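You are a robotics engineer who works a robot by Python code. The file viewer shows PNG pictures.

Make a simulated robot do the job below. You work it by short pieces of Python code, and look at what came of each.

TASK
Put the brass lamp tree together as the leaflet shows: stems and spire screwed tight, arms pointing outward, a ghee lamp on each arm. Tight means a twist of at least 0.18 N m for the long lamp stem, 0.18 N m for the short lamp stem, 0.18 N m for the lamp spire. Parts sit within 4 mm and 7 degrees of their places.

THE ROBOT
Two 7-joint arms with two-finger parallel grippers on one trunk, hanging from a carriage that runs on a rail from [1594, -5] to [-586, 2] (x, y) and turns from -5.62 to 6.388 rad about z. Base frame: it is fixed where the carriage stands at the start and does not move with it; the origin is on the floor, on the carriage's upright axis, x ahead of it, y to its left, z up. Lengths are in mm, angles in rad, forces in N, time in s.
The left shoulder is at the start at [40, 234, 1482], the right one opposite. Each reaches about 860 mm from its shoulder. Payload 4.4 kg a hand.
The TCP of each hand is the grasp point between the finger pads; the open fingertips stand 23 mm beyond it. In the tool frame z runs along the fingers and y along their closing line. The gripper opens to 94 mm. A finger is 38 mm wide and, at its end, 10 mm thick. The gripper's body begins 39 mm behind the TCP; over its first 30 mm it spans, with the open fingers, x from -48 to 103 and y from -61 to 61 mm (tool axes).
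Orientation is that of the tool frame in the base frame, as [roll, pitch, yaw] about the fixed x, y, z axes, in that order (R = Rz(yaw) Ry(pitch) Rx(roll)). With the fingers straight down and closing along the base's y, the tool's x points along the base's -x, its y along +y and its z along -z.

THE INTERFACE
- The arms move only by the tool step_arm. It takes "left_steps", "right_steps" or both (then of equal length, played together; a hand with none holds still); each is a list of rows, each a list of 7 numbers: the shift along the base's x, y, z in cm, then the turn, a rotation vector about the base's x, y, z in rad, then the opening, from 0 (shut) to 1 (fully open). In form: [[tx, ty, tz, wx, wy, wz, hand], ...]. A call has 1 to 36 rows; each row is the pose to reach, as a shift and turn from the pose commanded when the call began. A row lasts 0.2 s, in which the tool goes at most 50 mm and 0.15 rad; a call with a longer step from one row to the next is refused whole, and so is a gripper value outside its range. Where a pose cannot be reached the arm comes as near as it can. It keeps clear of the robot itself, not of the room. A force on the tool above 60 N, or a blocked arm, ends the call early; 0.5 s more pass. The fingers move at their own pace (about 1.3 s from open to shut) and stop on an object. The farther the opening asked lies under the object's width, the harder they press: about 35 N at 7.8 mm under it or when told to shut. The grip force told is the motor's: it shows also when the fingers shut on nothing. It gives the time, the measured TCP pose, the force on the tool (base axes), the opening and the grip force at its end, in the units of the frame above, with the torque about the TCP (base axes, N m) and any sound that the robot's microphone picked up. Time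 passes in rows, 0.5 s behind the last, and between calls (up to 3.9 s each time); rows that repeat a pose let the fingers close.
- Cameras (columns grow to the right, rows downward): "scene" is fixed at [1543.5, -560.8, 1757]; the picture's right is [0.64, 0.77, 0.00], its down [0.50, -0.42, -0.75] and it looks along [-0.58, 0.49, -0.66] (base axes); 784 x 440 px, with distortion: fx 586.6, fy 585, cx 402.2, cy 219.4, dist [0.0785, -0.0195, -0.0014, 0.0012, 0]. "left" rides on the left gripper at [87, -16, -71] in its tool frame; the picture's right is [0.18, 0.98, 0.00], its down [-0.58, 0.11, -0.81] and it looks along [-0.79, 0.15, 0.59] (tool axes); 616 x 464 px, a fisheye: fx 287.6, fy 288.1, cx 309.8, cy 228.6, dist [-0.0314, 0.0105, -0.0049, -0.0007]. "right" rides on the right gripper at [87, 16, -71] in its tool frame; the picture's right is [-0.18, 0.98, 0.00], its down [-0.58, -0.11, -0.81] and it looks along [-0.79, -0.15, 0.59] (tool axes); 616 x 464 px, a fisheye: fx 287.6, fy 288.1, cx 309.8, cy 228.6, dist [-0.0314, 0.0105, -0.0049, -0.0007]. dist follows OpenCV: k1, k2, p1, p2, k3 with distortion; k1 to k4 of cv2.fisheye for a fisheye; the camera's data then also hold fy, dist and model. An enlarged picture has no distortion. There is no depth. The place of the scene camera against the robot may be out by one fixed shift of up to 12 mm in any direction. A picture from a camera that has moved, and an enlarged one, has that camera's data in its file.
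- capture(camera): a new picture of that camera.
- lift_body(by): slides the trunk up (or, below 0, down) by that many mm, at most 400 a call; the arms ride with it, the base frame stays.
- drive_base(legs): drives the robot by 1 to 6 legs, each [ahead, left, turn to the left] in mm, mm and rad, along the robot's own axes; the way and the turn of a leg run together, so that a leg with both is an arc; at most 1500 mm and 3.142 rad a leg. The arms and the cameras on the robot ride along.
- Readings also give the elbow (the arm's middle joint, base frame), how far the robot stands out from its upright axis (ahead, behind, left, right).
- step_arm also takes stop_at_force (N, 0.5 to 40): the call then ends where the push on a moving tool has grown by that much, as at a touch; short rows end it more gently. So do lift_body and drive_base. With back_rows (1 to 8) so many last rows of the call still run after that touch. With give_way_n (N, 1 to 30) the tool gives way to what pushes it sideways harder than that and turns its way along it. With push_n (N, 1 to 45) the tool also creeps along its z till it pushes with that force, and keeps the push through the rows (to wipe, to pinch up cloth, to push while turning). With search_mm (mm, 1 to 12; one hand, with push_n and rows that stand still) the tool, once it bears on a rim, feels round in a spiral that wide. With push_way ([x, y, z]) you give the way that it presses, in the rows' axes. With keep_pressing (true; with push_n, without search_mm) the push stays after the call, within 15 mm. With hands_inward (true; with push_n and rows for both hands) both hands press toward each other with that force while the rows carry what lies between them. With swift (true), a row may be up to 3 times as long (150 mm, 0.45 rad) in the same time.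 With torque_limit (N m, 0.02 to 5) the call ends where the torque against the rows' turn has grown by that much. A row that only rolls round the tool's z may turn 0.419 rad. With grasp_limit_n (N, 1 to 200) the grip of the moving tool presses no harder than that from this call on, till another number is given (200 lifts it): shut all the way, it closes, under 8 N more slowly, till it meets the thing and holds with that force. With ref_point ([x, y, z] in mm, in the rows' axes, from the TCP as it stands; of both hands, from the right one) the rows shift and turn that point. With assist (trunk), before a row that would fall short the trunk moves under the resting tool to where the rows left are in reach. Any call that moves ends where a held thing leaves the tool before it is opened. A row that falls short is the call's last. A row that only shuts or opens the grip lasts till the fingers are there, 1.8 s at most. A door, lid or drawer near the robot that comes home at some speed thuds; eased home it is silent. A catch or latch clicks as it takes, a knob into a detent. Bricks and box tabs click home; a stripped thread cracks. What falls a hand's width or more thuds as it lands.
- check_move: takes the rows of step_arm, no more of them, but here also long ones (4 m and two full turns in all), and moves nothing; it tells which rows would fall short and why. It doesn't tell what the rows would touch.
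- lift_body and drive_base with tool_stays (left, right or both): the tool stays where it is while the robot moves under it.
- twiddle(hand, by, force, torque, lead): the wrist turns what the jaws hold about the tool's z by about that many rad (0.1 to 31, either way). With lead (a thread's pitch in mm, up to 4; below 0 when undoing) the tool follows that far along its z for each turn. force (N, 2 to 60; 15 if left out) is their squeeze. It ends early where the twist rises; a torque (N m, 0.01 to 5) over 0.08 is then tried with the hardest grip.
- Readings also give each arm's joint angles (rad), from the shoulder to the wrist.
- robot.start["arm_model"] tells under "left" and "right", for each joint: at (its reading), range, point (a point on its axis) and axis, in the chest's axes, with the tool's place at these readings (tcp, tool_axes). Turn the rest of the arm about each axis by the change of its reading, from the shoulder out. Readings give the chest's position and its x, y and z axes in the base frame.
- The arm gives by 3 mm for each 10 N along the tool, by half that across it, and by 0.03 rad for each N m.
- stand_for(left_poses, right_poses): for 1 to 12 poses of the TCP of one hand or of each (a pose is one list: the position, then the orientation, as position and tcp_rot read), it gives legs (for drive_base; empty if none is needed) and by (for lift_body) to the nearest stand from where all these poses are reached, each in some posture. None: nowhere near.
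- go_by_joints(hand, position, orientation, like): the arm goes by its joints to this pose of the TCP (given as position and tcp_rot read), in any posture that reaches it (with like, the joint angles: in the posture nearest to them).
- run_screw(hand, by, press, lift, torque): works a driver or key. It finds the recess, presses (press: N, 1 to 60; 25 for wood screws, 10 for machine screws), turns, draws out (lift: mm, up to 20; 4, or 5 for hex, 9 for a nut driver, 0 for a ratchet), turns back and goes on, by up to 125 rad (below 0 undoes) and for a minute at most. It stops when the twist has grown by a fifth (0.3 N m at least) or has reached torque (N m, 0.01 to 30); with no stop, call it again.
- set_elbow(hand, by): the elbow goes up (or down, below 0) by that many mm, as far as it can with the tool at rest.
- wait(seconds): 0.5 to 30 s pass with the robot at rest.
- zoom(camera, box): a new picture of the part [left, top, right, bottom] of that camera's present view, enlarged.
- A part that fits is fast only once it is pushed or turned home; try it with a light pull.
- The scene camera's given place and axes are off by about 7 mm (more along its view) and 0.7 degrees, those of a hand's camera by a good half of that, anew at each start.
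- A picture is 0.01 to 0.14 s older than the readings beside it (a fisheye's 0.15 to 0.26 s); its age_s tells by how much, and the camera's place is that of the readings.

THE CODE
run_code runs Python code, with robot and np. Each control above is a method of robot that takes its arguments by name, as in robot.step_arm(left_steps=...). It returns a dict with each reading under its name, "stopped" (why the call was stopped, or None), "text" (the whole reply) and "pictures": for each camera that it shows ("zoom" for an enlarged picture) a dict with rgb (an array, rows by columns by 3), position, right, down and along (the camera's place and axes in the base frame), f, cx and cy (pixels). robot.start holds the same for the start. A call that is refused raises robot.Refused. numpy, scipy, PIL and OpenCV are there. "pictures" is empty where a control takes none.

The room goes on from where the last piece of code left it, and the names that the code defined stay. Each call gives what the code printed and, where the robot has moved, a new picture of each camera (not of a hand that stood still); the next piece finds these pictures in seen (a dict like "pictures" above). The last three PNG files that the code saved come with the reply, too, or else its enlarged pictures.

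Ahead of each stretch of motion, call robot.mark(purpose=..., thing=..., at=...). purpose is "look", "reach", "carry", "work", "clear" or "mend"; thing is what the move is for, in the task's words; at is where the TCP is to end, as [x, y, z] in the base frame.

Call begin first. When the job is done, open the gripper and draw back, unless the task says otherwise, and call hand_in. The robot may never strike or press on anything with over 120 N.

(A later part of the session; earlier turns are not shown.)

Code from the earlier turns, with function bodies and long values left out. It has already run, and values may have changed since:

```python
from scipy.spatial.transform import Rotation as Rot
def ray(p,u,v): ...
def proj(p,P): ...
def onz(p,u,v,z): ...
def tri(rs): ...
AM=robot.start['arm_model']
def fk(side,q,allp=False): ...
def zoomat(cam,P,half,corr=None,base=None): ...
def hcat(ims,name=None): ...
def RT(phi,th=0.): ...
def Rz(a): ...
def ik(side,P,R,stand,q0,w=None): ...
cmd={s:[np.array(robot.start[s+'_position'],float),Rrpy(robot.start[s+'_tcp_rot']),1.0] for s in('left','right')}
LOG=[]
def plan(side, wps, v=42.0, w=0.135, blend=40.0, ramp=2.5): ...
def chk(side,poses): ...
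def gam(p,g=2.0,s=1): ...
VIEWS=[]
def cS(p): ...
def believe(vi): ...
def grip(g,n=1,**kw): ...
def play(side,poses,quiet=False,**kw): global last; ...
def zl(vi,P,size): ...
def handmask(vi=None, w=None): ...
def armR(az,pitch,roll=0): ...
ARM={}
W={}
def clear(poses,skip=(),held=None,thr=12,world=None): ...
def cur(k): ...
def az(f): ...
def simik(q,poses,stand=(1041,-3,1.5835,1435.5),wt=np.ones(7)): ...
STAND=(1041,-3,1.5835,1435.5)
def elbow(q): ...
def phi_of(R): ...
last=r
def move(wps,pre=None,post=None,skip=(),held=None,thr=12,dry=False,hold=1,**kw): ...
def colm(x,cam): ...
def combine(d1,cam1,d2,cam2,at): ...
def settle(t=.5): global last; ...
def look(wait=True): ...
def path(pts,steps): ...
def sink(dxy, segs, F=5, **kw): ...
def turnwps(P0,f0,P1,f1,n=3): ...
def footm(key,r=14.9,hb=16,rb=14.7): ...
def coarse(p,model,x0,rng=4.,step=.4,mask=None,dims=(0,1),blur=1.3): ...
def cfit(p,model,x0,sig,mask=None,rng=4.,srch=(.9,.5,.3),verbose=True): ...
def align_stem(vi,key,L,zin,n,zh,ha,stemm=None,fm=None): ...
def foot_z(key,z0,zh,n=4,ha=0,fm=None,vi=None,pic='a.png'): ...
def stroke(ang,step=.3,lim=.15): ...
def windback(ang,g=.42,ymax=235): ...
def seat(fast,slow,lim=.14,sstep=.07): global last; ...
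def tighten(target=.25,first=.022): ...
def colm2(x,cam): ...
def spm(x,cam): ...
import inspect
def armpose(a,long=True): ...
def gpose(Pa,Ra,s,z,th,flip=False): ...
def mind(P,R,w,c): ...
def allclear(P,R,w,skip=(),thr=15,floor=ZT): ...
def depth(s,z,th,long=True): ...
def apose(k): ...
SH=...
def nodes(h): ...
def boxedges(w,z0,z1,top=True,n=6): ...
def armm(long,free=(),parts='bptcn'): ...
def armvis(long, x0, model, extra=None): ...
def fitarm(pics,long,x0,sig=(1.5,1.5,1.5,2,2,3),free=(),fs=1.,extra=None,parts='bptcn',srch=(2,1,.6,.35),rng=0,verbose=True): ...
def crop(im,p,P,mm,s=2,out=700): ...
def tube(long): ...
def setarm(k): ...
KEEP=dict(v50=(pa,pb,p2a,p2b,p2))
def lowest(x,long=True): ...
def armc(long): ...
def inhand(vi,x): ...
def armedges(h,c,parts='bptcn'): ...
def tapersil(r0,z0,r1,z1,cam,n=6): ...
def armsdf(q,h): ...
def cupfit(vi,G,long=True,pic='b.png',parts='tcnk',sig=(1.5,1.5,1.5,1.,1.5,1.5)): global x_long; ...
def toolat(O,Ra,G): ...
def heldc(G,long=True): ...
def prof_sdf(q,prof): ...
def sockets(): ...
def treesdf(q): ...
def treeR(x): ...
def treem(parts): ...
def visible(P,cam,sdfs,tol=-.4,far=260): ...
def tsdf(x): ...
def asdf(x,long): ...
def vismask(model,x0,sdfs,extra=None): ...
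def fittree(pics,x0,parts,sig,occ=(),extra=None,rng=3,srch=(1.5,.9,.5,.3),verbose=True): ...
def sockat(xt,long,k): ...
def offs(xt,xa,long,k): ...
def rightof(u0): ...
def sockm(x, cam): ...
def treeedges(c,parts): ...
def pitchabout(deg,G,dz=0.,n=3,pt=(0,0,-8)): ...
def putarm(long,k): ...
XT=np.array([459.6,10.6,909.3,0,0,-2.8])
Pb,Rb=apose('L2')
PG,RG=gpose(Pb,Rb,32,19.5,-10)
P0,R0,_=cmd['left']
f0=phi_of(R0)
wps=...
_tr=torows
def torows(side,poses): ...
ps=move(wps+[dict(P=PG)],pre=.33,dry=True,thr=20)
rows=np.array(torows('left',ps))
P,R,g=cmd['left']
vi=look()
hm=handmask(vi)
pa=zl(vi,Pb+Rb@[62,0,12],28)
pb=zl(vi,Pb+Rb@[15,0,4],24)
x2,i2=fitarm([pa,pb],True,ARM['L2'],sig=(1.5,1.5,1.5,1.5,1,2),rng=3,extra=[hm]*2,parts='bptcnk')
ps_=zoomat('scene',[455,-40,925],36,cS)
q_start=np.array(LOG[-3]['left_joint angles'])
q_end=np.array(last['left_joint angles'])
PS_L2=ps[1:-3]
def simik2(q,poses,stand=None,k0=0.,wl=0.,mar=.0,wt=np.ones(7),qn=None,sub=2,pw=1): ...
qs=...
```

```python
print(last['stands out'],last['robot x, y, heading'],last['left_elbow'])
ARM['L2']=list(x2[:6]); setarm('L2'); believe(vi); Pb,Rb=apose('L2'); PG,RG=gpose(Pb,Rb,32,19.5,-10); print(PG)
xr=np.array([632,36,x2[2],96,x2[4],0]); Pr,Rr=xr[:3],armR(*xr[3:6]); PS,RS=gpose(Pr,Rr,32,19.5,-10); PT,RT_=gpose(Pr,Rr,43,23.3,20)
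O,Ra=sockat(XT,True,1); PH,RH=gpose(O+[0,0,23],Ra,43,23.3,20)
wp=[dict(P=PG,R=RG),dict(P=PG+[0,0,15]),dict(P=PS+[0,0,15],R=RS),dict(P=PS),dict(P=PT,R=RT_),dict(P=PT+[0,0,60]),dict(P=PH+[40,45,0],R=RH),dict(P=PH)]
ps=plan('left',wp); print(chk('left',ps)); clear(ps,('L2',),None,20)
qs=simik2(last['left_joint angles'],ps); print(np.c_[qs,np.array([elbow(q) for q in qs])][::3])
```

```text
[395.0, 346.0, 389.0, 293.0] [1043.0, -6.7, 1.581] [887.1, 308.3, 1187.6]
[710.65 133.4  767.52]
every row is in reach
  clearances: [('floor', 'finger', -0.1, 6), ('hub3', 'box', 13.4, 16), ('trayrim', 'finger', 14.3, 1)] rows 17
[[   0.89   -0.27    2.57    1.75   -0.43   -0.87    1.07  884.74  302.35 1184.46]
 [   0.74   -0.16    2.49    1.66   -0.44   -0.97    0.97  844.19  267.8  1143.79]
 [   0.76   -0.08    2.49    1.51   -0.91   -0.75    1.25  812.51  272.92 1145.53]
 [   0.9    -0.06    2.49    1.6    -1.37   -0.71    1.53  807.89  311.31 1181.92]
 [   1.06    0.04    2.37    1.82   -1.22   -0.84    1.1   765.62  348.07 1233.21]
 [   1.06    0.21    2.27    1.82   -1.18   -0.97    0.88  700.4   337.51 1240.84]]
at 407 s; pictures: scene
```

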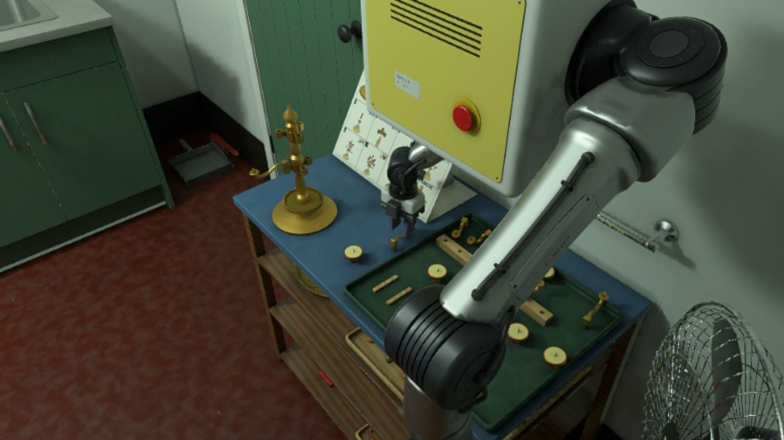

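```python
rg0=[list(r) for r in AM['left']['range']]
AM['left']['range'][1]=[-.9,2.56563]
for kw in [dict(),dict(k0=.05),dict(wt=np.array([1,1,1,1,1,1,2.])),dict(wt=np.array([1,1,1,1,1,1,3.]))]:
    qs=simik2(q_start,PS_L2,**kw); el=np.array([elbow(q) for q in qs]); print(kw,qs[-1],el[-1].round(),'q2min',qs[:,1].min().round(2))
AM['left']['range'][1]=rg0[1]
def selfmotion(P,R,q0,n=60,step=.12):
    # postures that reach the pose, walking both ways along the redundancy
    q0=ik('left',P,R,STAND,q0)[0]; rg=np.array(rg0); out=[]
    X,Y,h,H=STAND; Rc=Rz(h); Pl=Rc.T@(P-[X,Y,H]); Rl=Rc.T@R
    for sg in(-1,1):
        q=q0.copy(); prev=None; L=[]
        for i in range(n):
            p,r,pts,ax=fk('left',q,True); J=np.r_[np.cross(ax,p-pts).T/1000,ax.T*.3]; v=np.linalg.svd(J)[2][-1]
            v=v*sg*np.sign(v[0]+v[2]) if prev is None else v*np.sign(v@prev); prev=v; q=q+step*v
            for it in range(3):
                p,r,pts,ax=fk('left',q,True); J=np.r_[np.cross(ax,p-pts).T/1000,ax.T*.3]; q=q+np.linalg.pinv(J)@np.r_[(Pl-p)/1000,.3*Rot.from_matrix(Rl@r.T).as_rotvec()]
            L.append(np.r_[q,elbow(q),np.minimum(q-rg[:,0],rg[:,1]-q).min()])
        out+= L[::-1] if sg<0 else L
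    return np.array(out)
np.set_printoptions(linewidth=200)
for nm,(P,R) in dict(now=cmd['left'][:2],pick=(PG,RG),regrip=(PT,RT_),hover=(PH,RH)).items():
    S=selfmotion(P,R,last['left_joint angles'],40); print(nm); print(S[S[:,-1]>-.1][::3])
```

```text
{} [ 0.3  -0.63  1.64  1.84 -0.34 -1.23  1.86] [1001.  130. 1129.] q2min -0.67
{'k0': 0.05} [ 0.22 -0.63  1.54  1.84 -0.32 -1.25  1.93] [1002.  108. 1123.] q2min -0.67
{'wt': array([1., 1., 1., 1., 1., 1., 2.])} [ 0.87 -0.37  2.44  1.84 -0.45 -0.97  1.21] [ 920.  292. 1187.] q2min -0.6
{'wt': array([1., 1., 1., 1., 1., 1., 3.])} [ 0.95 -0.26  2.57  1.84 -0.45 -0.91  1.04] [ 884.  318. 1202.] q2min -0.52
now
[[  -0.55   -0.03    0.3     1.78    0.13   -1.3     3.05  809.54 -136.35 1100.61   -0.05]
 [  -0.48   -0.2     0.49    1.78    0.04   -1.32    2.83  868.95 -110.43 1094.34    0.17]
 [  -0.37   -0.35    0.69    1.78   -0.05   -1.32    2.62  918.67  -72.07 1093.02    0.05]
 [  -0.24   -0.47    0.91    1.78   -0.13   -1.3     2.42  956.01  -25.85 1096.14   -0.07]
 [   0.77   -0.42    2.34    1.78   -0.43   -0.98    1.31  935.01  265.87 1169.32   -0.02]
 [   0.93   -0.24    2.61    1.78   -0.43   -0.87    1.01  875.27  312.41 1192.75   -0.04]]
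pick
[[  -0.51   -0.04    0.31    1.63    0.12   -1.19    3.03  812.02 -121.42 1093.45   -0.03]
 [  -0.43   -0.2     0.51    1.63    0.03   -1.21    2.81  867.27  -95.97 1088.27    0.19]
 [  -0.33   -0.34    0.73    1.63   -0.06   -1.21    2.6   913.01  -58.85 1087.41    0.06]
 [  -0.2    -0.45    0.96    1.63   -0.14   -1.19    2.4   946.81  -14.35 1090.41   -0.05]
 [   0.62   -0.45    2.18    1.63   -0.41   -0.94    1.47  943.79  223.68 1141.74   -0.05]
 [   0.75   -0.34    2.41    1.63   -0.43   -0.87    1.26  909.89  263.71 1156.78    0.06]]
regrip
[[  -0.42    0.37    0.06    1.38    0.4    -1.58    3.1   671.41  -82.19 1104.57   -0.09]
 [  -0.4     0.22    0.26    1.38    0.21   -1.63    2.93  718.95  -80.01 1088.26    0.07]
 [  -0.34    0.08    0.45    1.38    0.01   -1.65    2.76  765.02  -65.77 1075.59    0.24]
 [  -0.27   -0.05    0.65    1.38   -0.18   -1.63    2.59  806.69  -40.73 1067.25    0.35]
 [  -0.16   -0.16    0.86    1.38   -0.37   -1.59    2.43  841.55   -6.75 1063.64    0.25]
 [  -0.04   -0.24    1.08    1.38   -0.55   -1.51    2.28  867.69   33.79 1064.81    0.16]
 [   0.1    -0.29    1.32    1.38   -0.71   -1.42    2.15  883.88   78.33 1070.54    0.11]
 [   0.25   -0.31    1.55    1.38   -0.86   -1.3     2.03  889.5   124.45 1080.42    0.09]
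 [   0.4    -0.3     1.79    1.38   -1.01   -1.17    1.93  884.25  170.02 1094.02    0.11]
 [   0.54   -0.25    2.03    1.38   -1.15   -1.02    1.84  867.94  212.85 1110.84    0.16]
 [   0.71   -0.13    2.34    1.38   -1.34   -0.8     1.75  829.31  261.02 1136.95    0.23]
 [   0.81   -0.01    2.55    1.38   -1.51   -0.63    1.71  789.66  286.32 1157.54    0.01]]
hover
[[  -0.96    0.92    0.37    1.81    0.95   -1.4     3.06  504.58 -132.11 1285.13   -0.06]
 [  -0.84    0.73    0.47    1.81    0.81   -1.57    2.91  547.85 -150.29 1234.32    0.09]
 [  -0.71    0.56    0.57    1.81    0.65   -1.72    2.75  594.31 -150.49 1186.      0.25]
 [  -0.59    0.41    0.69    1.81    0.47   -1.83    2.57  639.95 -134.59 1143.74    0.18]
 [  -0.46    0.28    0.81    1.81    0.28   -1.91    2.37  681.8  -105.68 1109.62    0.1 ]
 [  -0.33    0.17    0.94    1.81    0.08   -1.94    2.17  718.21  -66.77 1084.37    0.07]
 [  -0.18    0.08    1.08    1.81   -0.12   -1.94    1.96  748.31  -20.08 1068.19    0.07]
 [  -0.03    0.01    1.23    1.81   -0.32   -1.89    1.76  771.32   32.74 1061.37    0.11]
 [   0.13   -0.03    1.39    1.81   -0.5    -1.82    1.58  786.12   89.94 1064.47    0.19]
 [   0.31   -0.05    1.56    1.81   -0.67   -1.71    1.41  791.39  149.02 1078.08    0.3 ]
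 [   0.49   -0.03    1.73    1.81   -0.82   -1.57    1.26  785.93  206.67 1102.37    0.37]
 [   0.67    0.01    1.91    1.81   -0.95   -1.4     1.12  769.06  258.9  1136.77    0.41]
 [   0.85    0.09    2.08    1.81   -1.06   -1.22    1.    740.89  301.47 1179.77    0.48]
 [   1.07    0.25    2.29    1.81   -1.19   -0.94    0.85  688.04  336.11 1245.84    0.27]
 [   1.22    0.39    2.43    1.81   -1.28   -0.72    0.75  640.37  341.48 1297.08    0.13]
 [   1.36    0.56    2.56    1.81   -1.35   -0.5     0.65  589.95  327.67 1344.98    0.  ]]
at 407 s; pictures: none, as the robot has not moved
```

```python
def postures(P,R,seeds=None,every=3,ymax=330):
    rng=np.random.default_rng(0); rg=np.array(rg0); found=[]
    for s in (seeds or [[-.5,0,.7,1.6,.5,-1.2,q7] for q7 in(-2.5,0,2.5)]+[[-.5,0,-.9,1.5,-.5,-1.2,q7] for q7 in(-2.5,0,2.5)]+[[.5,0,1.9,1.6,-.5,-1.2,q7] for q7 in(-2,2)]+[[.5,0,-1.9,1.6,.5,-1.2,q7] for q7 in(-2,2)]):
        q,e,el=ik('left',P,R,STAND,s)
        if e>1 or any(np.abs(S[:,:7]-q).max(1).min()<.15 for S in found): continue
        S=selfmotion(P,R,q,45); S=S[S[:,-1]>0]; found.append(S)
    for S in found: print(S[S[:,8]<ymax][::every].round(2)); print()
P3,R3=gpose(*apose('L3'),27,22,-10); P4,R4=gpose(*apose('L4'),44,16,-1)
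for nm,(P,R) in dict(L3=(P3,R3),L4=(P4,R4),s180=gpose(*sockat(XT,True,2),44,39,-1),s0=gpose(*sockat(XT,True,0),43,46,20)).items():
    print(nm,P.round()); postures(P,R,every=5)
```

```text
L3 [959. 306. 786.]
[[   0.97    0.12   -2.43    1.41    0.69   -0.87   -0.54  779.41  328.04 1203.07    0.14]
 [   0.76    0.28   -2.04    1.41    0.55   -1.04   -0.83  727.53  275.38 1158.47    0.52]
 [   0.51    0.34   -1.64    1.41    0.37   -1.17   -1.12  707.53  207.3  1117.03    0.74]
 [   0.25    0.31   -1.23    1.41    0.18   -1.25   -1.4   719.24  134.15 1083.93    0.71]
 [   0.03    0.18   -0.84    1.41   -0.03   -1.27   -1.71  762.28   64.9  1063.6     0.58]
 [  -0.13   -0.03   -0.47    1.41   -0.26   -1.22   -2.02  833.32   12.27 1061.36    0.37]
 [  -0.21   -0.3    -0.11    1.41   -0.47   -1.11   -2.34  919.83   -9.68 1080.01    0.1 ]]

L4 [1164.  296.  780.]
[[   0.86   -0.37   -2.51    0.86    1.31   -0.72   -1.31  955.71  278.67 1192.63    0.03]
 [   0.72   -0.25   -2.12    0.86    0.96   -0.91   -1.43  920.59  257.97 1156.29    0.16]
 [   0.54   -0.18   -1.72    0.86    0.63   -1.06   -1.6   902.81  218.44 1122.69    0.22]
 [   0.36   -0.19   -1.31    0.86    0.3    -1.15   -1.81  906.41  169.15 1099.51    0.21]
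 [   0.19   -0.27   -0.92    0.86   -0.03   -1.18   -2.04  930.51  120.76 1091.68    0.13]]

s180 [385.  14. 948.]
[[  -1.14    0.73    0.63    1.61    1.14   -0.97   -2.14  544.71 -199.9  1301.01    0.01]
 [  -0.88    0.49    0.83    1.61    0.92   -1.29   -2.34  611.43 -199.81 1215.09    0.28]
 [  -0.54    0.28    1.12    1.61    0.6    -1.58   -2.65  676.33 -138.09 1127.76    0.35]
 [  -0.26    0.19    1.37    1.61    0.29   -1.72   -2.95  706.09  -54.65 1084.35    0.05]]

[[   0.11    0.18    1.71    1.61   -0.13   -1.76    2.92  708.13   67.02 1074.27    0.08]
 [   0.39    0.26    1.96    1.61   -0.45   -1.67    2.6   682.14  155.63 1102.32    0.34]
 [   0.66    0.4     2.2     1.61   -0.74   -1.47    2.32  633.61  223.39 1160.65    0.36]
 [   0.93    0.62    2.42    1.61   -0.99   -1.2     2.08  569.65  251.96 1241.25    0.14]
 [   2.06    1.43    2.47    1.61   -1.6    -0.18    1.66  432.2    69.7  1429.35    0.1 ]
 [   2.51    1.48    2.1     1.61   -1.72   -0.11    1.71  430.68   46.82 1432.71    0.46]
 [   2.93    1.49    1.72    1.61   -1.87   -0.06    1.82  430.46   33.72 1433.8     0.04]]

[[  -1.11    1.72   -0.65    1.61   -1.6    -0.19    1.66  432.45   72.13 1428.88    0.04]
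 [  -0.58    1.66   -1.09    1.61   -1.73   -0.1     1.72  430.62   44.78 1432.92    0.58]
 [  -0.16    1.65   -1.47    1.61   -1.89   -0.06    1.84  430.47   32.29 1433.88    0.9 ]
 [   0.15    1.65   -1.75    1.61   -2.19   -0.03    2.12  430.6    23.78 1434.23    0.67]
 [   0.31    1.65   -1.89    1.61   -2.6    -0.02    2.51  430.75   19.27 1434.31    0.27]]

[[  -1.07    1.71   -0.68    1.61    1.54    0.18   -1.48  432.13   68.87 1429.5     0.08]
 [  -0.62    1.66   -1.05    1.61    1.42    0.11   -1.44  430.67   46.4  1432.75    0.53]
 [  -0.2     1.65   -1.43    1.61    1.27    0.06   -1.32  430.46   33.41 1433.81    0.9 ]
 [   0.17    1.65   -1.77    1.61    0.92    0.03   -0.99  430.62   23.18 1434.24    0.8 ]
 [   0.32    1.66   -1.9     1.61    0.51    0.02   -0.6   430.76   18.92 1434.31    0.66]
 [   0.41    1.66   -1.98    1.61    0.09    0.02   -0.19  430.88   16.17 1434.33    0.59]
 [   0.48    1.66   -2.05    1.61   -0.33    0.02    0.23  431.01   13.62 1434.31    0.52]
 [   0.58    1.67   -2.13    1.61   -0.75    0.03    0.64  431.22   10.18 1434.26    0.43]
 [   0.75    1.68   -2.28    1.61   -1.15    0.05    1.02  431.75    2.93 1434.02    0.29]
 [   1.09    1.73   -2.54    1.61   -1.46    0.12    1.26  434.37  -19.94 1432.05    0.02]]

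s0 [534.   7. 955.]
[[  -1.12    0.32    0.5     2.14    0.26   -1.09    1.44  676.86 -271.62 1259.3     0.03]
 [  -0.92    0.03    0.71    2.14    0.27   -1.2     1.02  776.96 -249.8  1190.99    0.23]
 [  -0.67   -0.2     0.97    2.14    0.24   -1.3     0.62  856.87 -181.42 1131.83    0.2 ]
 [  -0.3    -0.35    1.35    2.14    0.15   -1.38    0.18  908.07  -63.5  1087.21    0.05]
 [   0.04   -0.37    1.69    2.14    0.07   -1.42   -0.17  911.67   44.77 1075.      0.03]
 [   0.36   -0.28    2.02    2.14   -0.03   -1.43   -0.53  880.31  150.9  1086.16    0.12]
 [   0.64   -0.09    2.31    2.14   -0.13   -1.4    -0.92  813.62  241.28 1122.16    0.26]
 [   0.87    0.18    2.55    2.14   -0.21   -1.33   -1.32  718.25  295.55 1180.44    0.01]]
at 407 s; pictures: none, as the robot has not moved
```

```python
r=move([dict(P=PG+[0,0,14],R=RG,v=16,b=6),dict(P=PG,v=7,g=.25)],skip=('L2',),thr=15)
print(r['stands out'])
vi=look(); hm=handmask(vi); pa=zl(vi,Pb+Rb@[72,0,18],22); pb=zl(vi,Pb+Rb@[12,0,6],22)
x2,i2=fitarm([pa,pb],True,ARM['L2'],sig=(1.5,1.5,1.5,1.5,1,2),rng=2,extra=[hm]*2,parts='bptcnk'); print(lowest(x2)); x_long=True; G0=inhand(vi,x2)
hcat([i.resize((700,700)) for i in i2]).save('a.png')
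```

```text
clearances: [('floor', 'finger', 3.2, 4), ('trayrim', 'finger', 14.9, 1)] rows 5
t 408.7   | [710.1 134.1 766.9] meas-cmd [-0.55  0.7  -0.62] mrad [-2. -3. -1.] F [0.1, 0.7, 0.6] T [0.01, 0.03, -0.01] w 23.0 gf 0.0 
    q [0.833, -0.239, 2.571, 1.625, -0.435, -0.805, 1.087] el [876.6, 290.6, 1169.5]
[379.0, 346.0, 390.0, 293.0]
fit [719.06  98.97 757.3  103.97  13.54   0.21] +- [0.05 0.05 0.11 0.05 0.09 0.12] n 162 inl 0.73
(np.float64(739.77), np.float64(738.74))
  TCP in arm frame [32.79 -0.21 18.17] theta -10.29 yaw -0.07 roll 0.11 | origin in tool [-35.51  -0.2   12.02] cup [47.85 -0.26  6.32]
at 409 s; pictures: scene, left, a.png
```

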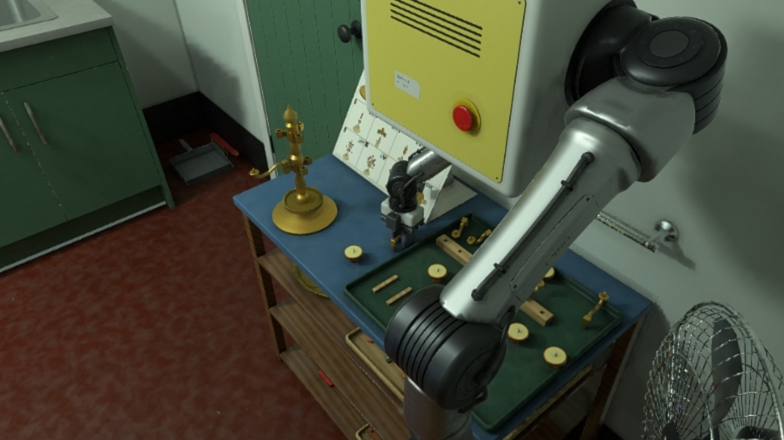

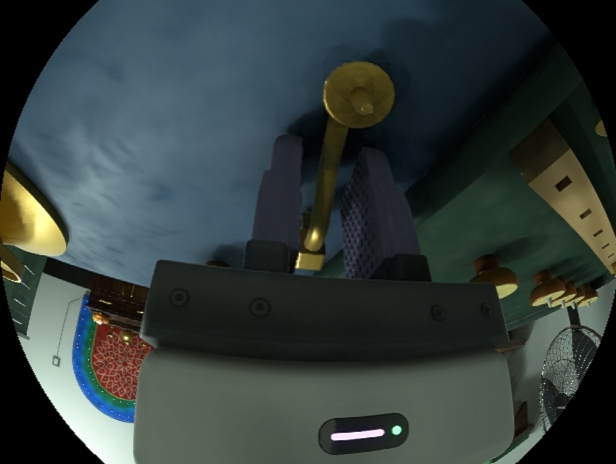

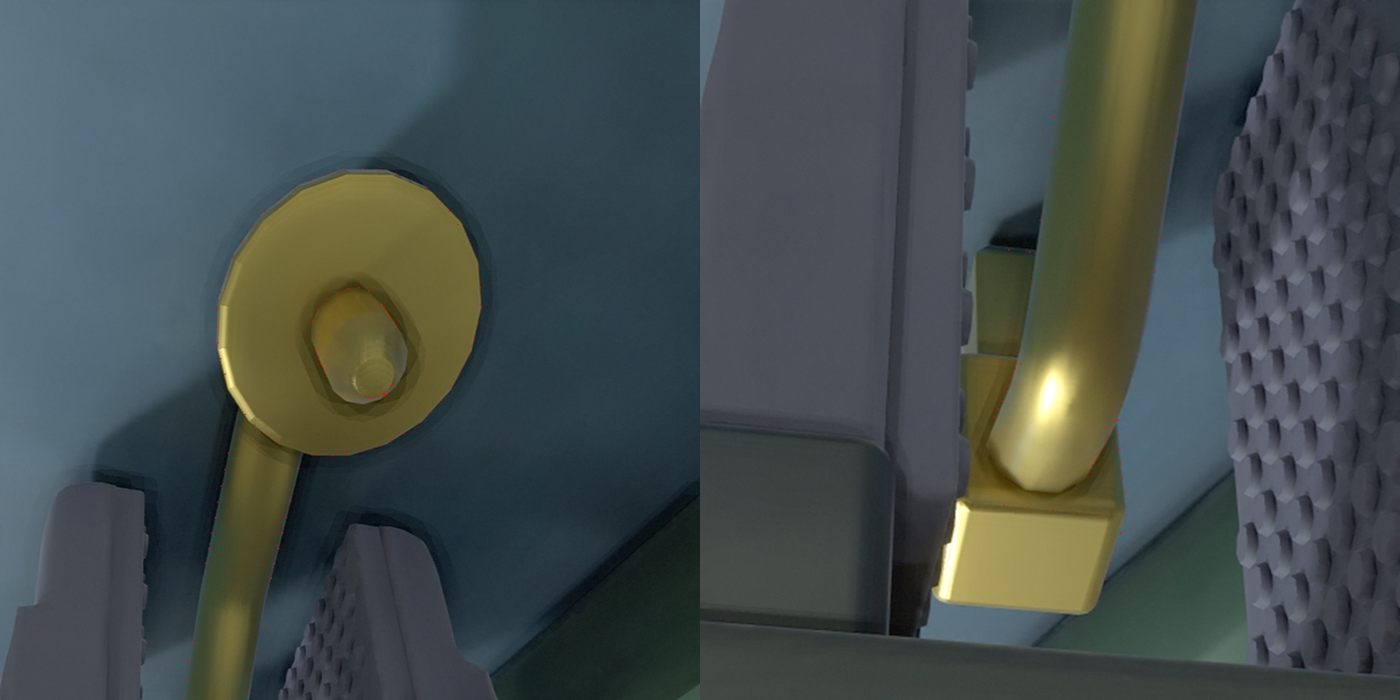

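```python
r=grip(0.); P0,R0,_=cmd['left']
if 6<r['left_gripper_width']<9:
    W.pop('L2',None); Q=Rz(np.radians(-8)); O0=P0+R0@G0[0]; O1=np.array([632,36,O0[2]]); PS=O1+Q@(P0-O0); RS=Q@R0
    robot.mark(purpose='carry',thing='long lamp arm',at=[float(v) for v in PS.round()])
    r=move([dict(P=P0+[0,0,16],R=R0,v=14,b=10),dict(P=PS+[0,0,16],R=RS,v=30,b=10),dict(P=PS+[0,0,3],v=10)],held=heldc(G0),hold=0,thr=15)
    r=sink([0,0],[(5,.8)],F=2.5); print(r['stands out'])
    vi=look(); print(last['left_force']); G1,x=cupfit(vi,G0,pic=None); print(lowest(x))
    ps_=zoomat('scene',O1+[0,40,5],36,cS); gam(ps_,1.5,2).save('a.png')
```

```text
t 410.2   | [710.1 134.1 767. ] meas-cmd [-0.55  0.7  -0.52] mrad [-2. -3. -1.] F [0.6, -1.1, -0.1] T [-0.01, -0.02, 0.0] w 7.4 gf 34.8 
    q [0.834, -0.239, 2.571, 1.625, -0.435, -0.806, 1.087] el [876.6, 290.6, 1169.5]
    {'left_mean force': [0.16, 0.12, -0.35], 'right_mean force': [0.03, -0.23, -0.15]}
  clearances: [('floor', 'held', 1.8, 6), ('floor', 'finger', 6.2, 6)] rows 7
t 412.4 STOP: stopped in row 7 (left hand): the held thing left the tool; the commanded pose is now the measured one | [627.1  73.4 774.9] meas-cmd [0. 0. 0.] mrad [0. 0. 0.] F [0.1, -0.2, 1.8] T [0.03, 0.01, -0.01] w 0.3 gf 25.2 
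    q [0.627, -0.176, 2.354, 1.607, -0.417, -1.038, 1.051] el [846.9, 237.2, 1121.7]
t 413.5 STOP: stopped in row 2 (left hand): the force on the tool changed by as much as was asked; the commanded pose now lies on the row's line, as far along as the tool got | [627.2  73.4 774.9] meas-cmd [0.1 0.  0. ] mrad [-0.  1. -0.] F [0.3, -0.6, 0.9] T [-0.01, 0.0, 0.0] w 0.3 gf 24.8 
    q [0.627, -0.178, 2.354, 1.607, -0.417, -1.037, 1.051] el [846.9, 237.2, 1121.7]
    went 0.0
[325.0, 346.0, 471.0, 292.0]
[0.1, -0.2, -0.6]
fit [629.43  37.37 766.81  96.26  12.11   0.88] +- [0.47 0.15 0.49 0.41 0.27 0.33] n 65 inl 0.74
  TCP in arm frame [32.87 -1.3  15.9 ] theta -9.10 yaw -0.25 roll 0.66 | origin in tool [-34.97  -1.34  10.49] cup [48.25 -1.46  3.05]
(np.float64(749.23), np.float64(749.85))
at 414 s; pictures: scene, left, a.png
```

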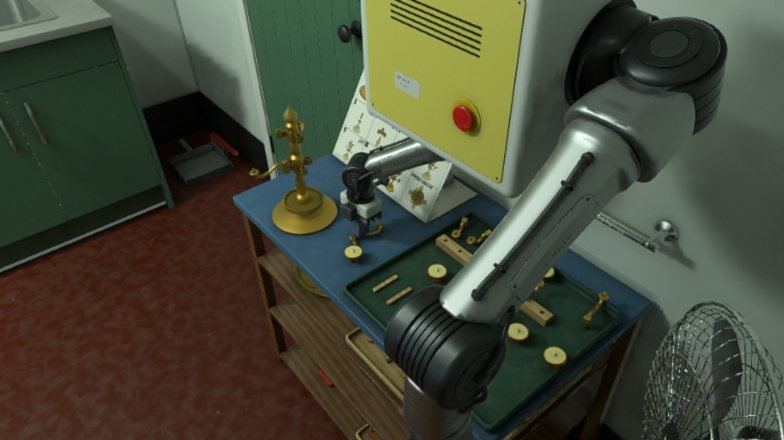

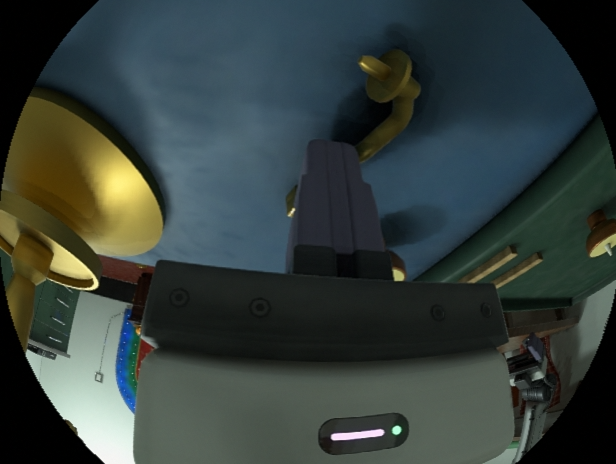

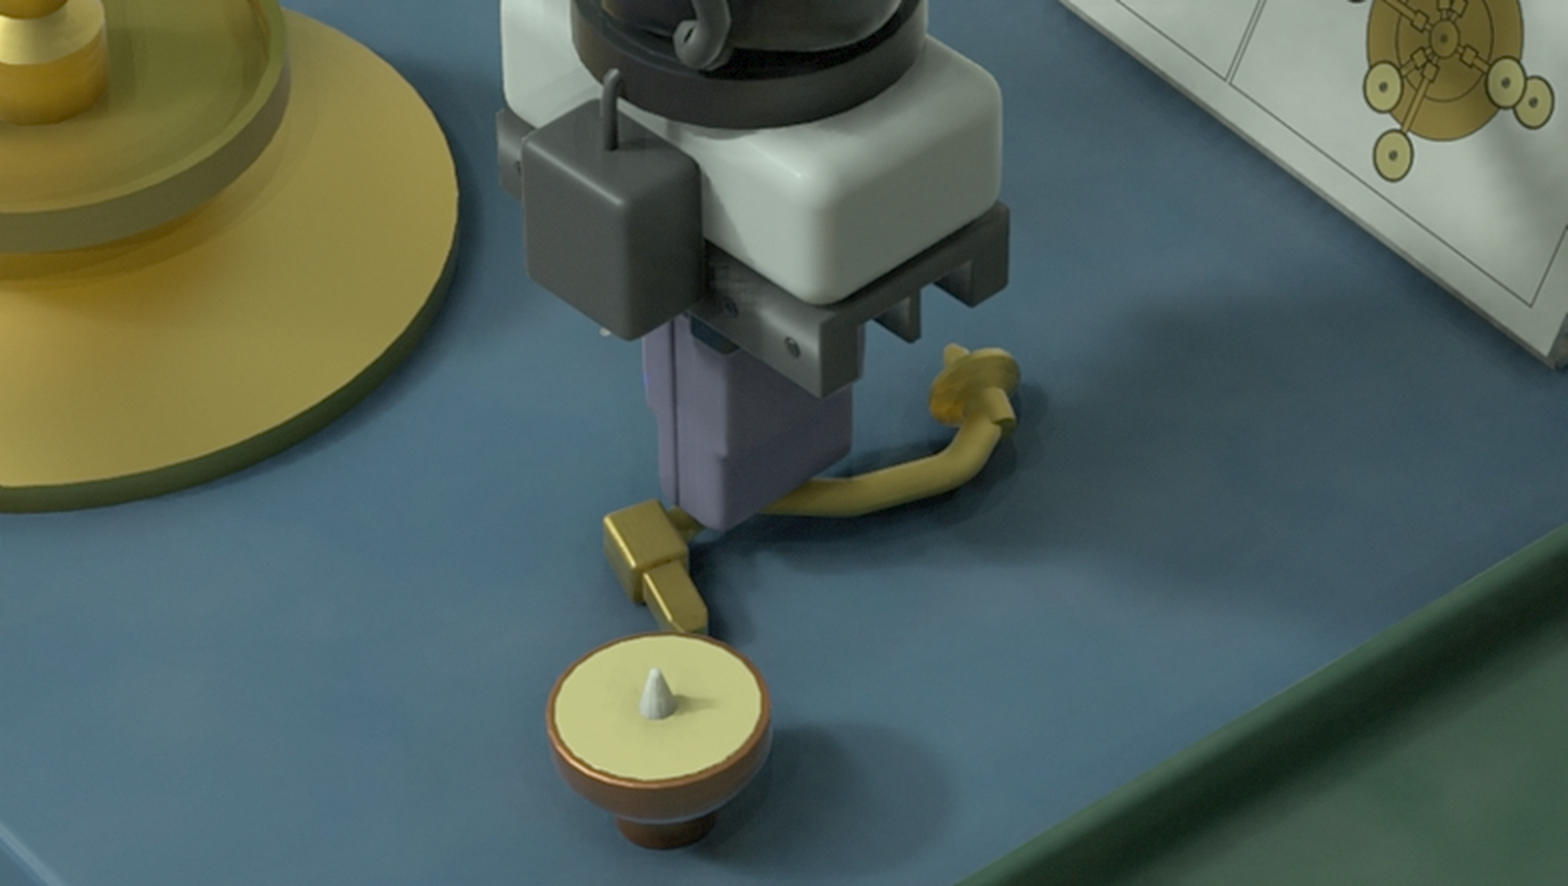

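```python
print(LOG[-3]['text'][:600]); print([l for l in LOG[-3]['text'].split('\n') if 'sound' in l or 'micro' in l])
hm=handmask(vi,0.3); pa=zl(vi,[636,105,750],40); pb=zl(vi,[630,45,750],30)
hcat([gam(pa,1.6,1),gam(pb,1.6,1)]).save('a.png'); KEEP['drop']=(vi,pa,pb,ps_)
for nm,uv in dict(pegtip=(693/2,627/2),blocktop=(633/2,523/2),pin=(953/2,349/2),collar=(1004/2,419/2)).items(): print(nm,[onz(ps_,*uv,z).round(1) if False else None for z in (742,)])
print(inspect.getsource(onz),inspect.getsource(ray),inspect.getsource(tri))
```

```text
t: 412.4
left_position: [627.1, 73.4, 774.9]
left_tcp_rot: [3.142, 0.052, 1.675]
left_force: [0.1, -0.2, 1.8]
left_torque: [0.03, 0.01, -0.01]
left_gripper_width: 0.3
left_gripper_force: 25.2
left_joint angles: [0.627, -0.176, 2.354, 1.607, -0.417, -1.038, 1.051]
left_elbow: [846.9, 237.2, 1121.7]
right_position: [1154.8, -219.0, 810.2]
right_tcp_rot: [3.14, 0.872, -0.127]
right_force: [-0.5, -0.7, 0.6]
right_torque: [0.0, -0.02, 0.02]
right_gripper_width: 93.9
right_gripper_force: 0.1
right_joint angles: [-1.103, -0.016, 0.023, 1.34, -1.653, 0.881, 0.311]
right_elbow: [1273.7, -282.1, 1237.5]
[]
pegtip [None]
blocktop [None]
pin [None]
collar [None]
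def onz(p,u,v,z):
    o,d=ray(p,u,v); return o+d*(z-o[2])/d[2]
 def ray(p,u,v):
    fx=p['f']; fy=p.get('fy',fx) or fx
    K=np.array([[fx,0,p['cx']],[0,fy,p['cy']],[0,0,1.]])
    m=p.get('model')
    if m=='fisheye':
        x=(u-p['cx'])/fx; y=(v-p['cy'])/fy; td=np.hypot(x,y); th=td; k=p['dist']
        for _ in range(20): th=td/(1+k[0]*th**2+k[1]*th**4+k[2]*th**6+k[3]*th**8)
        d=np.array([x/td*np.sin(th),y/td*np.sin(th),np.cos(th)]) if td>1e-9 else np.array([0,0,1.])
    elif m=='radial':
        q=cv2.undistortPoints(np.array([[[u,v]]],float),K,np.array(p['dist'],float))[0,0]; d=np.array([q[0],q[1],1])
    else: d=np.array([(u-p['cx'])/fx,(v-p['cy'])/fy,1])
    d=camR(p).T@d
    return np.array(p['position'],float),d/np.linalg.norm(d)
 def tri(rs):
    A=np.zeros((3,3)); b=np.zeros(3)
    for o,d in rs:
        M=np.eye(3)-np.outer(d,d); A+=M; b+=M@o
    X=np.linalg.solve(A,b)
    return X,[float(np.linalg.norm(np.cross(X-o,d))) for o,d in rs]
at 414 s; pictures: a.png
```

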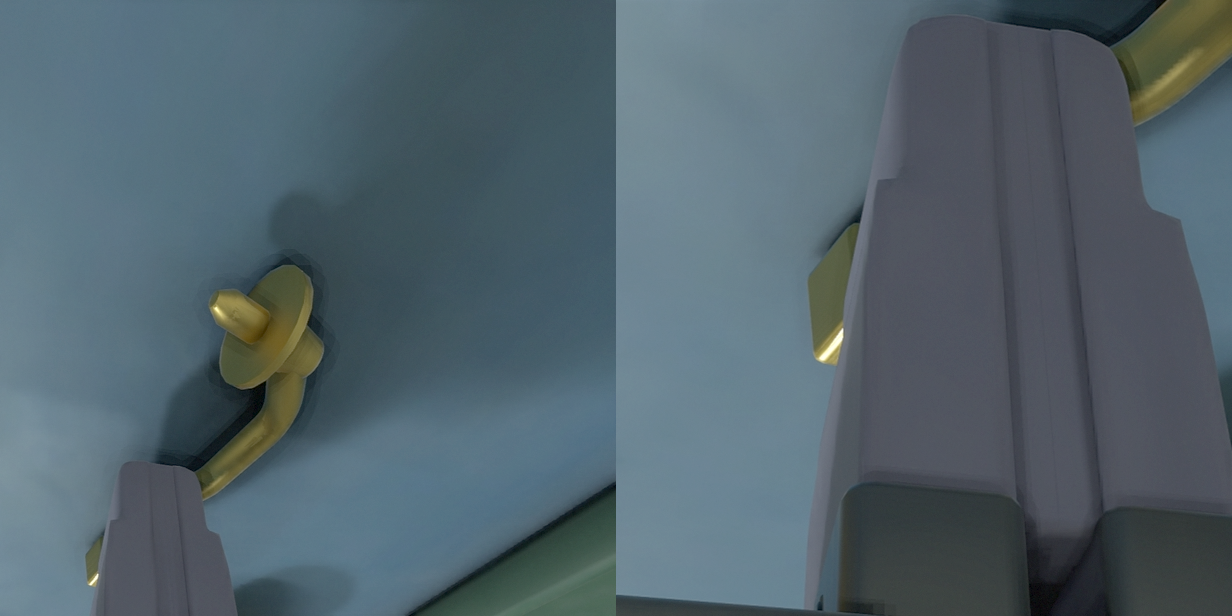

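```python
from scipy.optimize import least_squares
def posefrom(obs,x0,long=True):
    def f(x):
        R=armR(*x[3:6]); r=[(proj(p,x[:3]+R@np.array(q,float))-np.array(uv))*((x[:3]-p['position'])@p['along'])/p['f'] for p,q,uv in obs]
        c=armc(long)@R.T+x[:3]; return np.r_[np.concatenate(r),(c[:,2].min()-740.3)]
    s=least_squares(f,x0); print(s.x.round(1),s.fun.round(1)); return s.x
obs=[(ps_,(0,0,-17),(690/2,622/2)),(ps_,(0,0,7.5),(645/2,548/2)),(ps_,(81,0,31.5),(953/2,349/2)),(ps_,(81,0,7),(1004/2,419/2)),(ps_,(65.6,0,.8),(955/2,470/2)),(pa,(81,0,31.5),(215,302)),(pa,(81,0,20.6),(262,325)),(pa,(81,0,7),(315,355))]
xd=posefrom(obs,[630,35,747,90,0,-70])
xd2,im=fitarm([pa,ps_],True,xd,sig=(1.5,1.5,1,2,2,4),extra=[hm,hm],parts='bptcnk',srch=(1.5,1,.6,.4))
c=armc(True)@armR(*xd2[3:6]).T+xd2[:3]; print('lowest',c[:,2].min(),[ (q,(xd2[:3]+armR(*xd2[3:6])@np.array(q,float)).round(1)) for q in [(0,0,-17),(0,0,7),(20.4,0,15),(44,0,3),(65.6,0,.8),(81,0,20)]]); print(VIEWS[vi]['P'],mind(VIEWS[vi]['P'],VIEWS[vi]['R'],.3,c))
hcat([im[0].crop((100,400,800,1232)),im[1].crop((550,250,1100,700)).resize((1017,832))]).save('a.png')
```

```text
[635.4  41.  751.1  77.9   1.1 -83.8] [ 1.4  0.8  0.2 -0.7 -0.7 -0.1 -0.4  1.3 -1.3 -0.4  0.6 -1.5  0.2  0.4 -0.7  0.9  0.9]
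fit [634.42  40.13 750.38  77.39   1.5  -83.34] +- [0.16 0.05 0.2  0.11 0.2  0.32] n 323 inl 0.57
lowest 740.0188142211739 [((0, 0, -17), array([650.9,  36.4, 748.4])), ((0, 0, 7), array([627.6,  41.7, 751.2])), ((20.4, 0, 15), array([624.3,  63.3, 751.6])), ((44, 0, 3), array([641.1,  83.7, 749.6])), ((65.6, 0, 0.8), array([648. , 104.3, 748.8])), ((81, 0, 20), array([632.7, 123.5, 750.6]))]
[627.09  72.8  775.44] {'finger': -2.7, 'body': 55.3, 'box': 63.4, 'flange': 104.2, 'cam': 83.3, 'wrist': 115.0}
at 414 s; pictures: a.png
```

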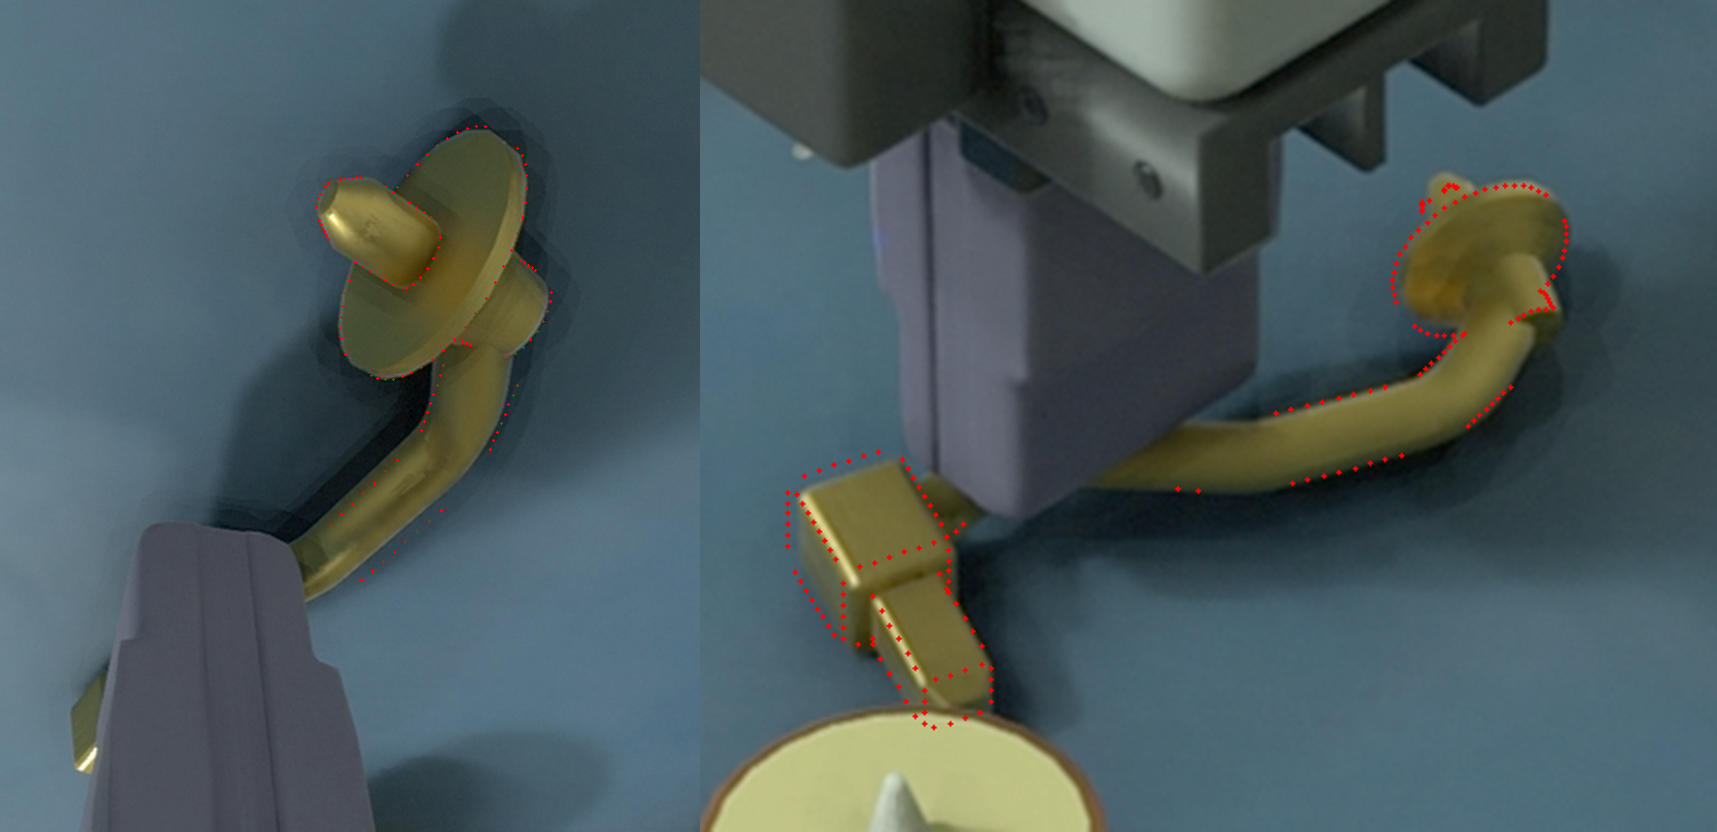

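```python
def sidegrip(long=True,t=36.,ang=18.5,deep=5.5):
    # tool pose in the arm's frame: z along the arm's +y, camera toward the block
    a=np.radians(ang); T=np.array([np.cos(a),0,-np.sin(a)]); N=np.array([np.sin(a),0,np.cos(a)]); h=SH[long]; nd=nodes(h)
    c=np.concatenate([np.linspace(p,q,60) for p,q in zip(nd,nd[1:])]); tt=c@T; nn=c@N; r=h['rt']
    ts=np.linspace(t-19,t+19,77); up=[];lo=[]
    for u in ts:
        m=abs(tt-u)<r; d=np.sqrt(r*r-(tt[m]-u)**2); up.append((nn[m]+d).max()); lo.append((nn[m]-d).min())
    up,lo=np.array(up),np.array(lo); print('  upper side',(up-up.max())[::12].round(1),up[-1]-up.max(),'lower',(lo-lo.min())[::12].round(1),'gap',round(up.max()-lo.min(),1))
    P=T*t+N*(up.max()+lo.min())/2+[0,deep-23,0]; x=-T; z=np.array([0,1.,0]); return P,np.stack([x,np.cross(z,x),z],1)
for t,ang in((34,19),(36,18.5),(36,17.5),(38,17)): Pg,Rg=sidegrip(True,t,ang)
Pg,Rg=sidegrip(True,36,18); print(Pg,Rg, mind(Pg,Rg,30,armc(True)))
GS=(-Rg.T@Pg,Rg.T)
xl=np.array([635,40,747,77.5,-2.8,-90.]); Ol,Rl=xl[:3],armR(*xl[3:]); PG,RG=toolat(Ol,Rl,GS); print(PG,phi_of(RG),allclear(PG,RG,30,thr=25))
O,Ra=sockat(XT,True,1); PH,RH=toolat(O+[0,0,23],Ra,GS); print(PH,RH.round(2),allclear(PH,RH,12,thr=25)); P2,R2=toolat(O,Ra,GS); print(allclear(P2,R2,30,thr=25))
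print('pick'); postures(PG,RG,every=5); print('socket'); postures(PH,RH,every=5)
```

```text
upper side [ 0.  -0.9 -1.7 -2.5 -3.4 -2.6 -1.2] -0.697708137081456 lower [3.  2.7 1.9 1.  0.2 0.9 2.3] gap 11.6
  upper side [ 0.  -0.9 -1.8 -2.7 -3.5 -2.1 -0.8] -0.3617021579110258 lower [3.5 2.6 1.7 0.8 0.  1.3 2.6] gap 11.6
  upper side [ 0.  -1.  -2.  -3.  -4.  -2.8 -1.6] -1.1806158864952963 lower [4.  3.  2.  1.  0.  1.1 2.4] gap 12.0
  upper side [ 0.  -1.1 -2.1 -3.2 -3.6 -2.4 -1.2] -0.8423854829506645 lower [3.9 2.8 1.7 0.7 0.3 1.4 2.6] gap 11.9
  upper side [ 0.  -1.  -1.9 -2.9 -3.8 -2.5 -1.2] -0.7713756490858792 lower [3.8 2.8 1.9 0.9 0.  1.2 2.5] gap 11.8
[ 39.93 -17.5    6.4 ] [[-0.95  0.31  0.  ]
 [-0.   -0.    1.  ]
 [ 0.31  0.95  0.  ]] {'finger': 5.7, 'body': 46.5, 'box': 52.7, 'flange': 99.1, 'cam': 81.6, 'wrist': 108.1}
[637.2   79.49 766.43] -120.52012495430593 ('tip 1.9 cam 78.3 wall 439', [])
[480.54  80.59 938.7 ] [[-0.05  0.02 -1.  ]
 [-0.95  0.31  0.05]
 [ 0.31  0.95  0.  ]] ('tip 177.3 cam 188.3 wall 443', [('hub4', 'finger', 19.0)])
('tip 145.7 cam 165.3 wall 443', [('hub4', 'finger', 7.6)])
pick
[[   0.53    0.97   -2.24    1.59   -0.18   -0.54    1.54  510.9   131.43 1224.57    0.32]
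 [   0.28    1.04   -1.85    1.59   -0.04   -0.52    1.2   498.5    80.72 1224.97    0.71]
 [  -0.      1.05   -1.45    1.59    0.1    -0.53    0.88  497.07   33.07 1221.91    0.93]
 [  -0.28    1.     -1.05    1.59    0.23   -0.56    0.56  505.9   -16.05 1215.28    0.88]
 [  -0.51    0.89   -0.67    1.59    0.35   -0.62    0.21  529.86  -70.16 1203.19    0.65]
 [  -0.66    0.69   -0.31    1.59    0.43   -0.72   -0.18  578.5  -125.46 1182.71    0.5 ]
 [  -0.7     0.42    0.02    1.59    0.45   -0.85   -0.58  656.25 -164.15 1153.66    0.45]
 [  -0.64    0.13    0.34    1.59    0.39   -0.99   -0.96  750.4  -165.29 1121.89    0.51]
 [  -0.5    -0.13    0.68    1.59    0.28   -1.1    -1.33  837.21 -123.53 1095.78    0.27]
 [  -0.23   -0.34    1.12    1.59    0.12   -1.18   -1.74  905.12  -34.55 1079.54    0.06]
 [   0.21   -0.39    1.76    1.59   -0.1    -1.18   -2.25  920.78  104.27 1084.6     0.01]
 [   0.47   -0.29    2.15    1.59   -0.23   -1.13   -2.58  887.73  186.37 1101.83    0.11]
 [   0.68   -0.1     2.51    1.59   -0.35   -1.04   -2.93  821.78  250.55 1128.8     0.05]]

[[  -0.45    0.92   -0.76    1.59   -2.82    0.6    -2.84  521.9   -56.02 1206.92    0.04]]

socket
[[  -0.66    0.72   -0.34    1.64    2.26    1.83   -2.63  569.14 -123.22 1190.01    0.18]
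 [  -0.72    0.45   -0.01    1.64    1.98    1.56   -2.79  646.13 -166.83 1161.23    0.21]
 [  -0.68    0.16    0.29    1.64    1.72    1.24   -2.89  740.45 -173.99 1129.56    0.11]
 [  -0.55   -0.1     0.6     1.64    1.46    0.91   -2.89  828.54 -139.88 1103.16    0.11]
 [  -0.37   -0.29    0.91    1.64    1.14    0.63   -2.78  889.86  -80.54 1087.55    0.11]
 [  -0.2    -0.38    1.18    1.64    0.75    0.46   -2.53  920.16  -23.11 1082.02    0.02]
 [   0.49   -0.32    2.15    1.64   -1.18    0.66   -1.09  897.77  189.62 1105.96    0.08]
 [   0.68   -0.15    2.47    1.64   -1.49    0.95   -0.99  839.53  250.06 1129.87    0.09]]

[[  -0.5     0.92   -0.71    1.64   -0.6    -2.      0.71  522.11  -64.36 1210.11    0.  ]
 [  -0.66    0.72   -0.34    1.64   -0.88   -1.83    0.51  569.04 -123.14 1190.06    0.18]
 [  -0.72    0.45   -0.01    1.64   -1.16   -1.56    0.35  645.98 -166.79 1161.29    0.43]
 [  -0.66    0.1     0.35    1.64   -1.47   -1.17    0.25  759.2  -170.29 1123.67    0.49]
 [  -0.52   -0.15    0.67    1.64   -1.74   -0.85    0.26  843.28 -129.29 1099.13    0.26]
 [  -0.34   -0.31    0.97    1.64   -2.08   -0.59    0.4   898.07  -68.27 1085.8     0.09]
 [  -0.17   -0.39    1.22    1.64   -2.48   -0.43    0.67  923.51  -13.37 1081.68    0.01]]

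[[   0.33   -0.39    1.93    1.64    2.25   -0.51    1.89  921.17  142.4  1094.57    0.01]
 [   0.53   -0.29    2.22    1.64    1.89   -0.72    2.09  887.29  204.43 1110.57    0.11]]
at 414 s; pictures: none, as the robot has not moved
```

```python
believe(vi); cmd['left'][2]=0.; Pg,Rg=sidegrip(True,36,19); GS=(-Rg.T@Pg,Rg.T); PG,RG=toolat(Ol,Rl,GS)
W['L2']=armc(True)@Rl.T+Ol
robot.mark(purpose='mend',thing='long lamp arm',at=[float(v) for v in PG.round()])
P0,R0,_=cmd['left']; f0=phi_of(R0); f1=phi_of(RG); f1-=360*(f1>f0); print(f0,f1)
wps=[dict(P=P0+[0,0,20],R=R0,v=12,b=5),dict(P=P0+[3,2,30],R=RT(f0+(f1-f0)/3,2),g=.32,b=0),dict(P=PG+[0,0,36],R=RT(f0+2*(f1-f0)/3,0),b=0),dict(P=PG+[0,0,32],R=RG)]
r=move(wps,thr=15); print(r['stands out'])
vi=look(); hm=handmask(vi); pa=zl(vi,Ol+Rl@[8,0,0],28); pb=zl(vi,Ol+Rl@[60,0,10],32); ps_=zoomat('scene',Ol+[0,40,5],36,cS)
hcat([gam(pa,1.5,1),gam(pb,1.5,1),gam(ps_,1.5,1).crop((200,100,650,400))]).save('a.png')
```

```text
upper side [-0.1 -0.9 -1.7 -2.6 -3.3 -1.9 -0.5] 0.0 lower [3.3 2.5 1.6 0.8 0.  1.4 2.8] gap 11.4
95.98100592694001 -121.52107913295094
  clearances: [('L2', 'finger', 7.1, 0)] rows 32
t 420.7   | [637.1  79.3 798.5] meas-cmd [-0.38 -0.4   0.06] mrad [-4.  2. -0.] F [-0.4, 0.5, 0.7] T [-0.01, -0.03, -0.01] w 30.0 gf 0.1 
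    q [0.569, -0.281, 2.239, 1.719, -0.271, -1.197, -2.693] el [883.6, 215.4, 1116.2]
[303.0, 347.0, 459.0, 293.0]
at 421 s; pictures: scene, left, a.png
```

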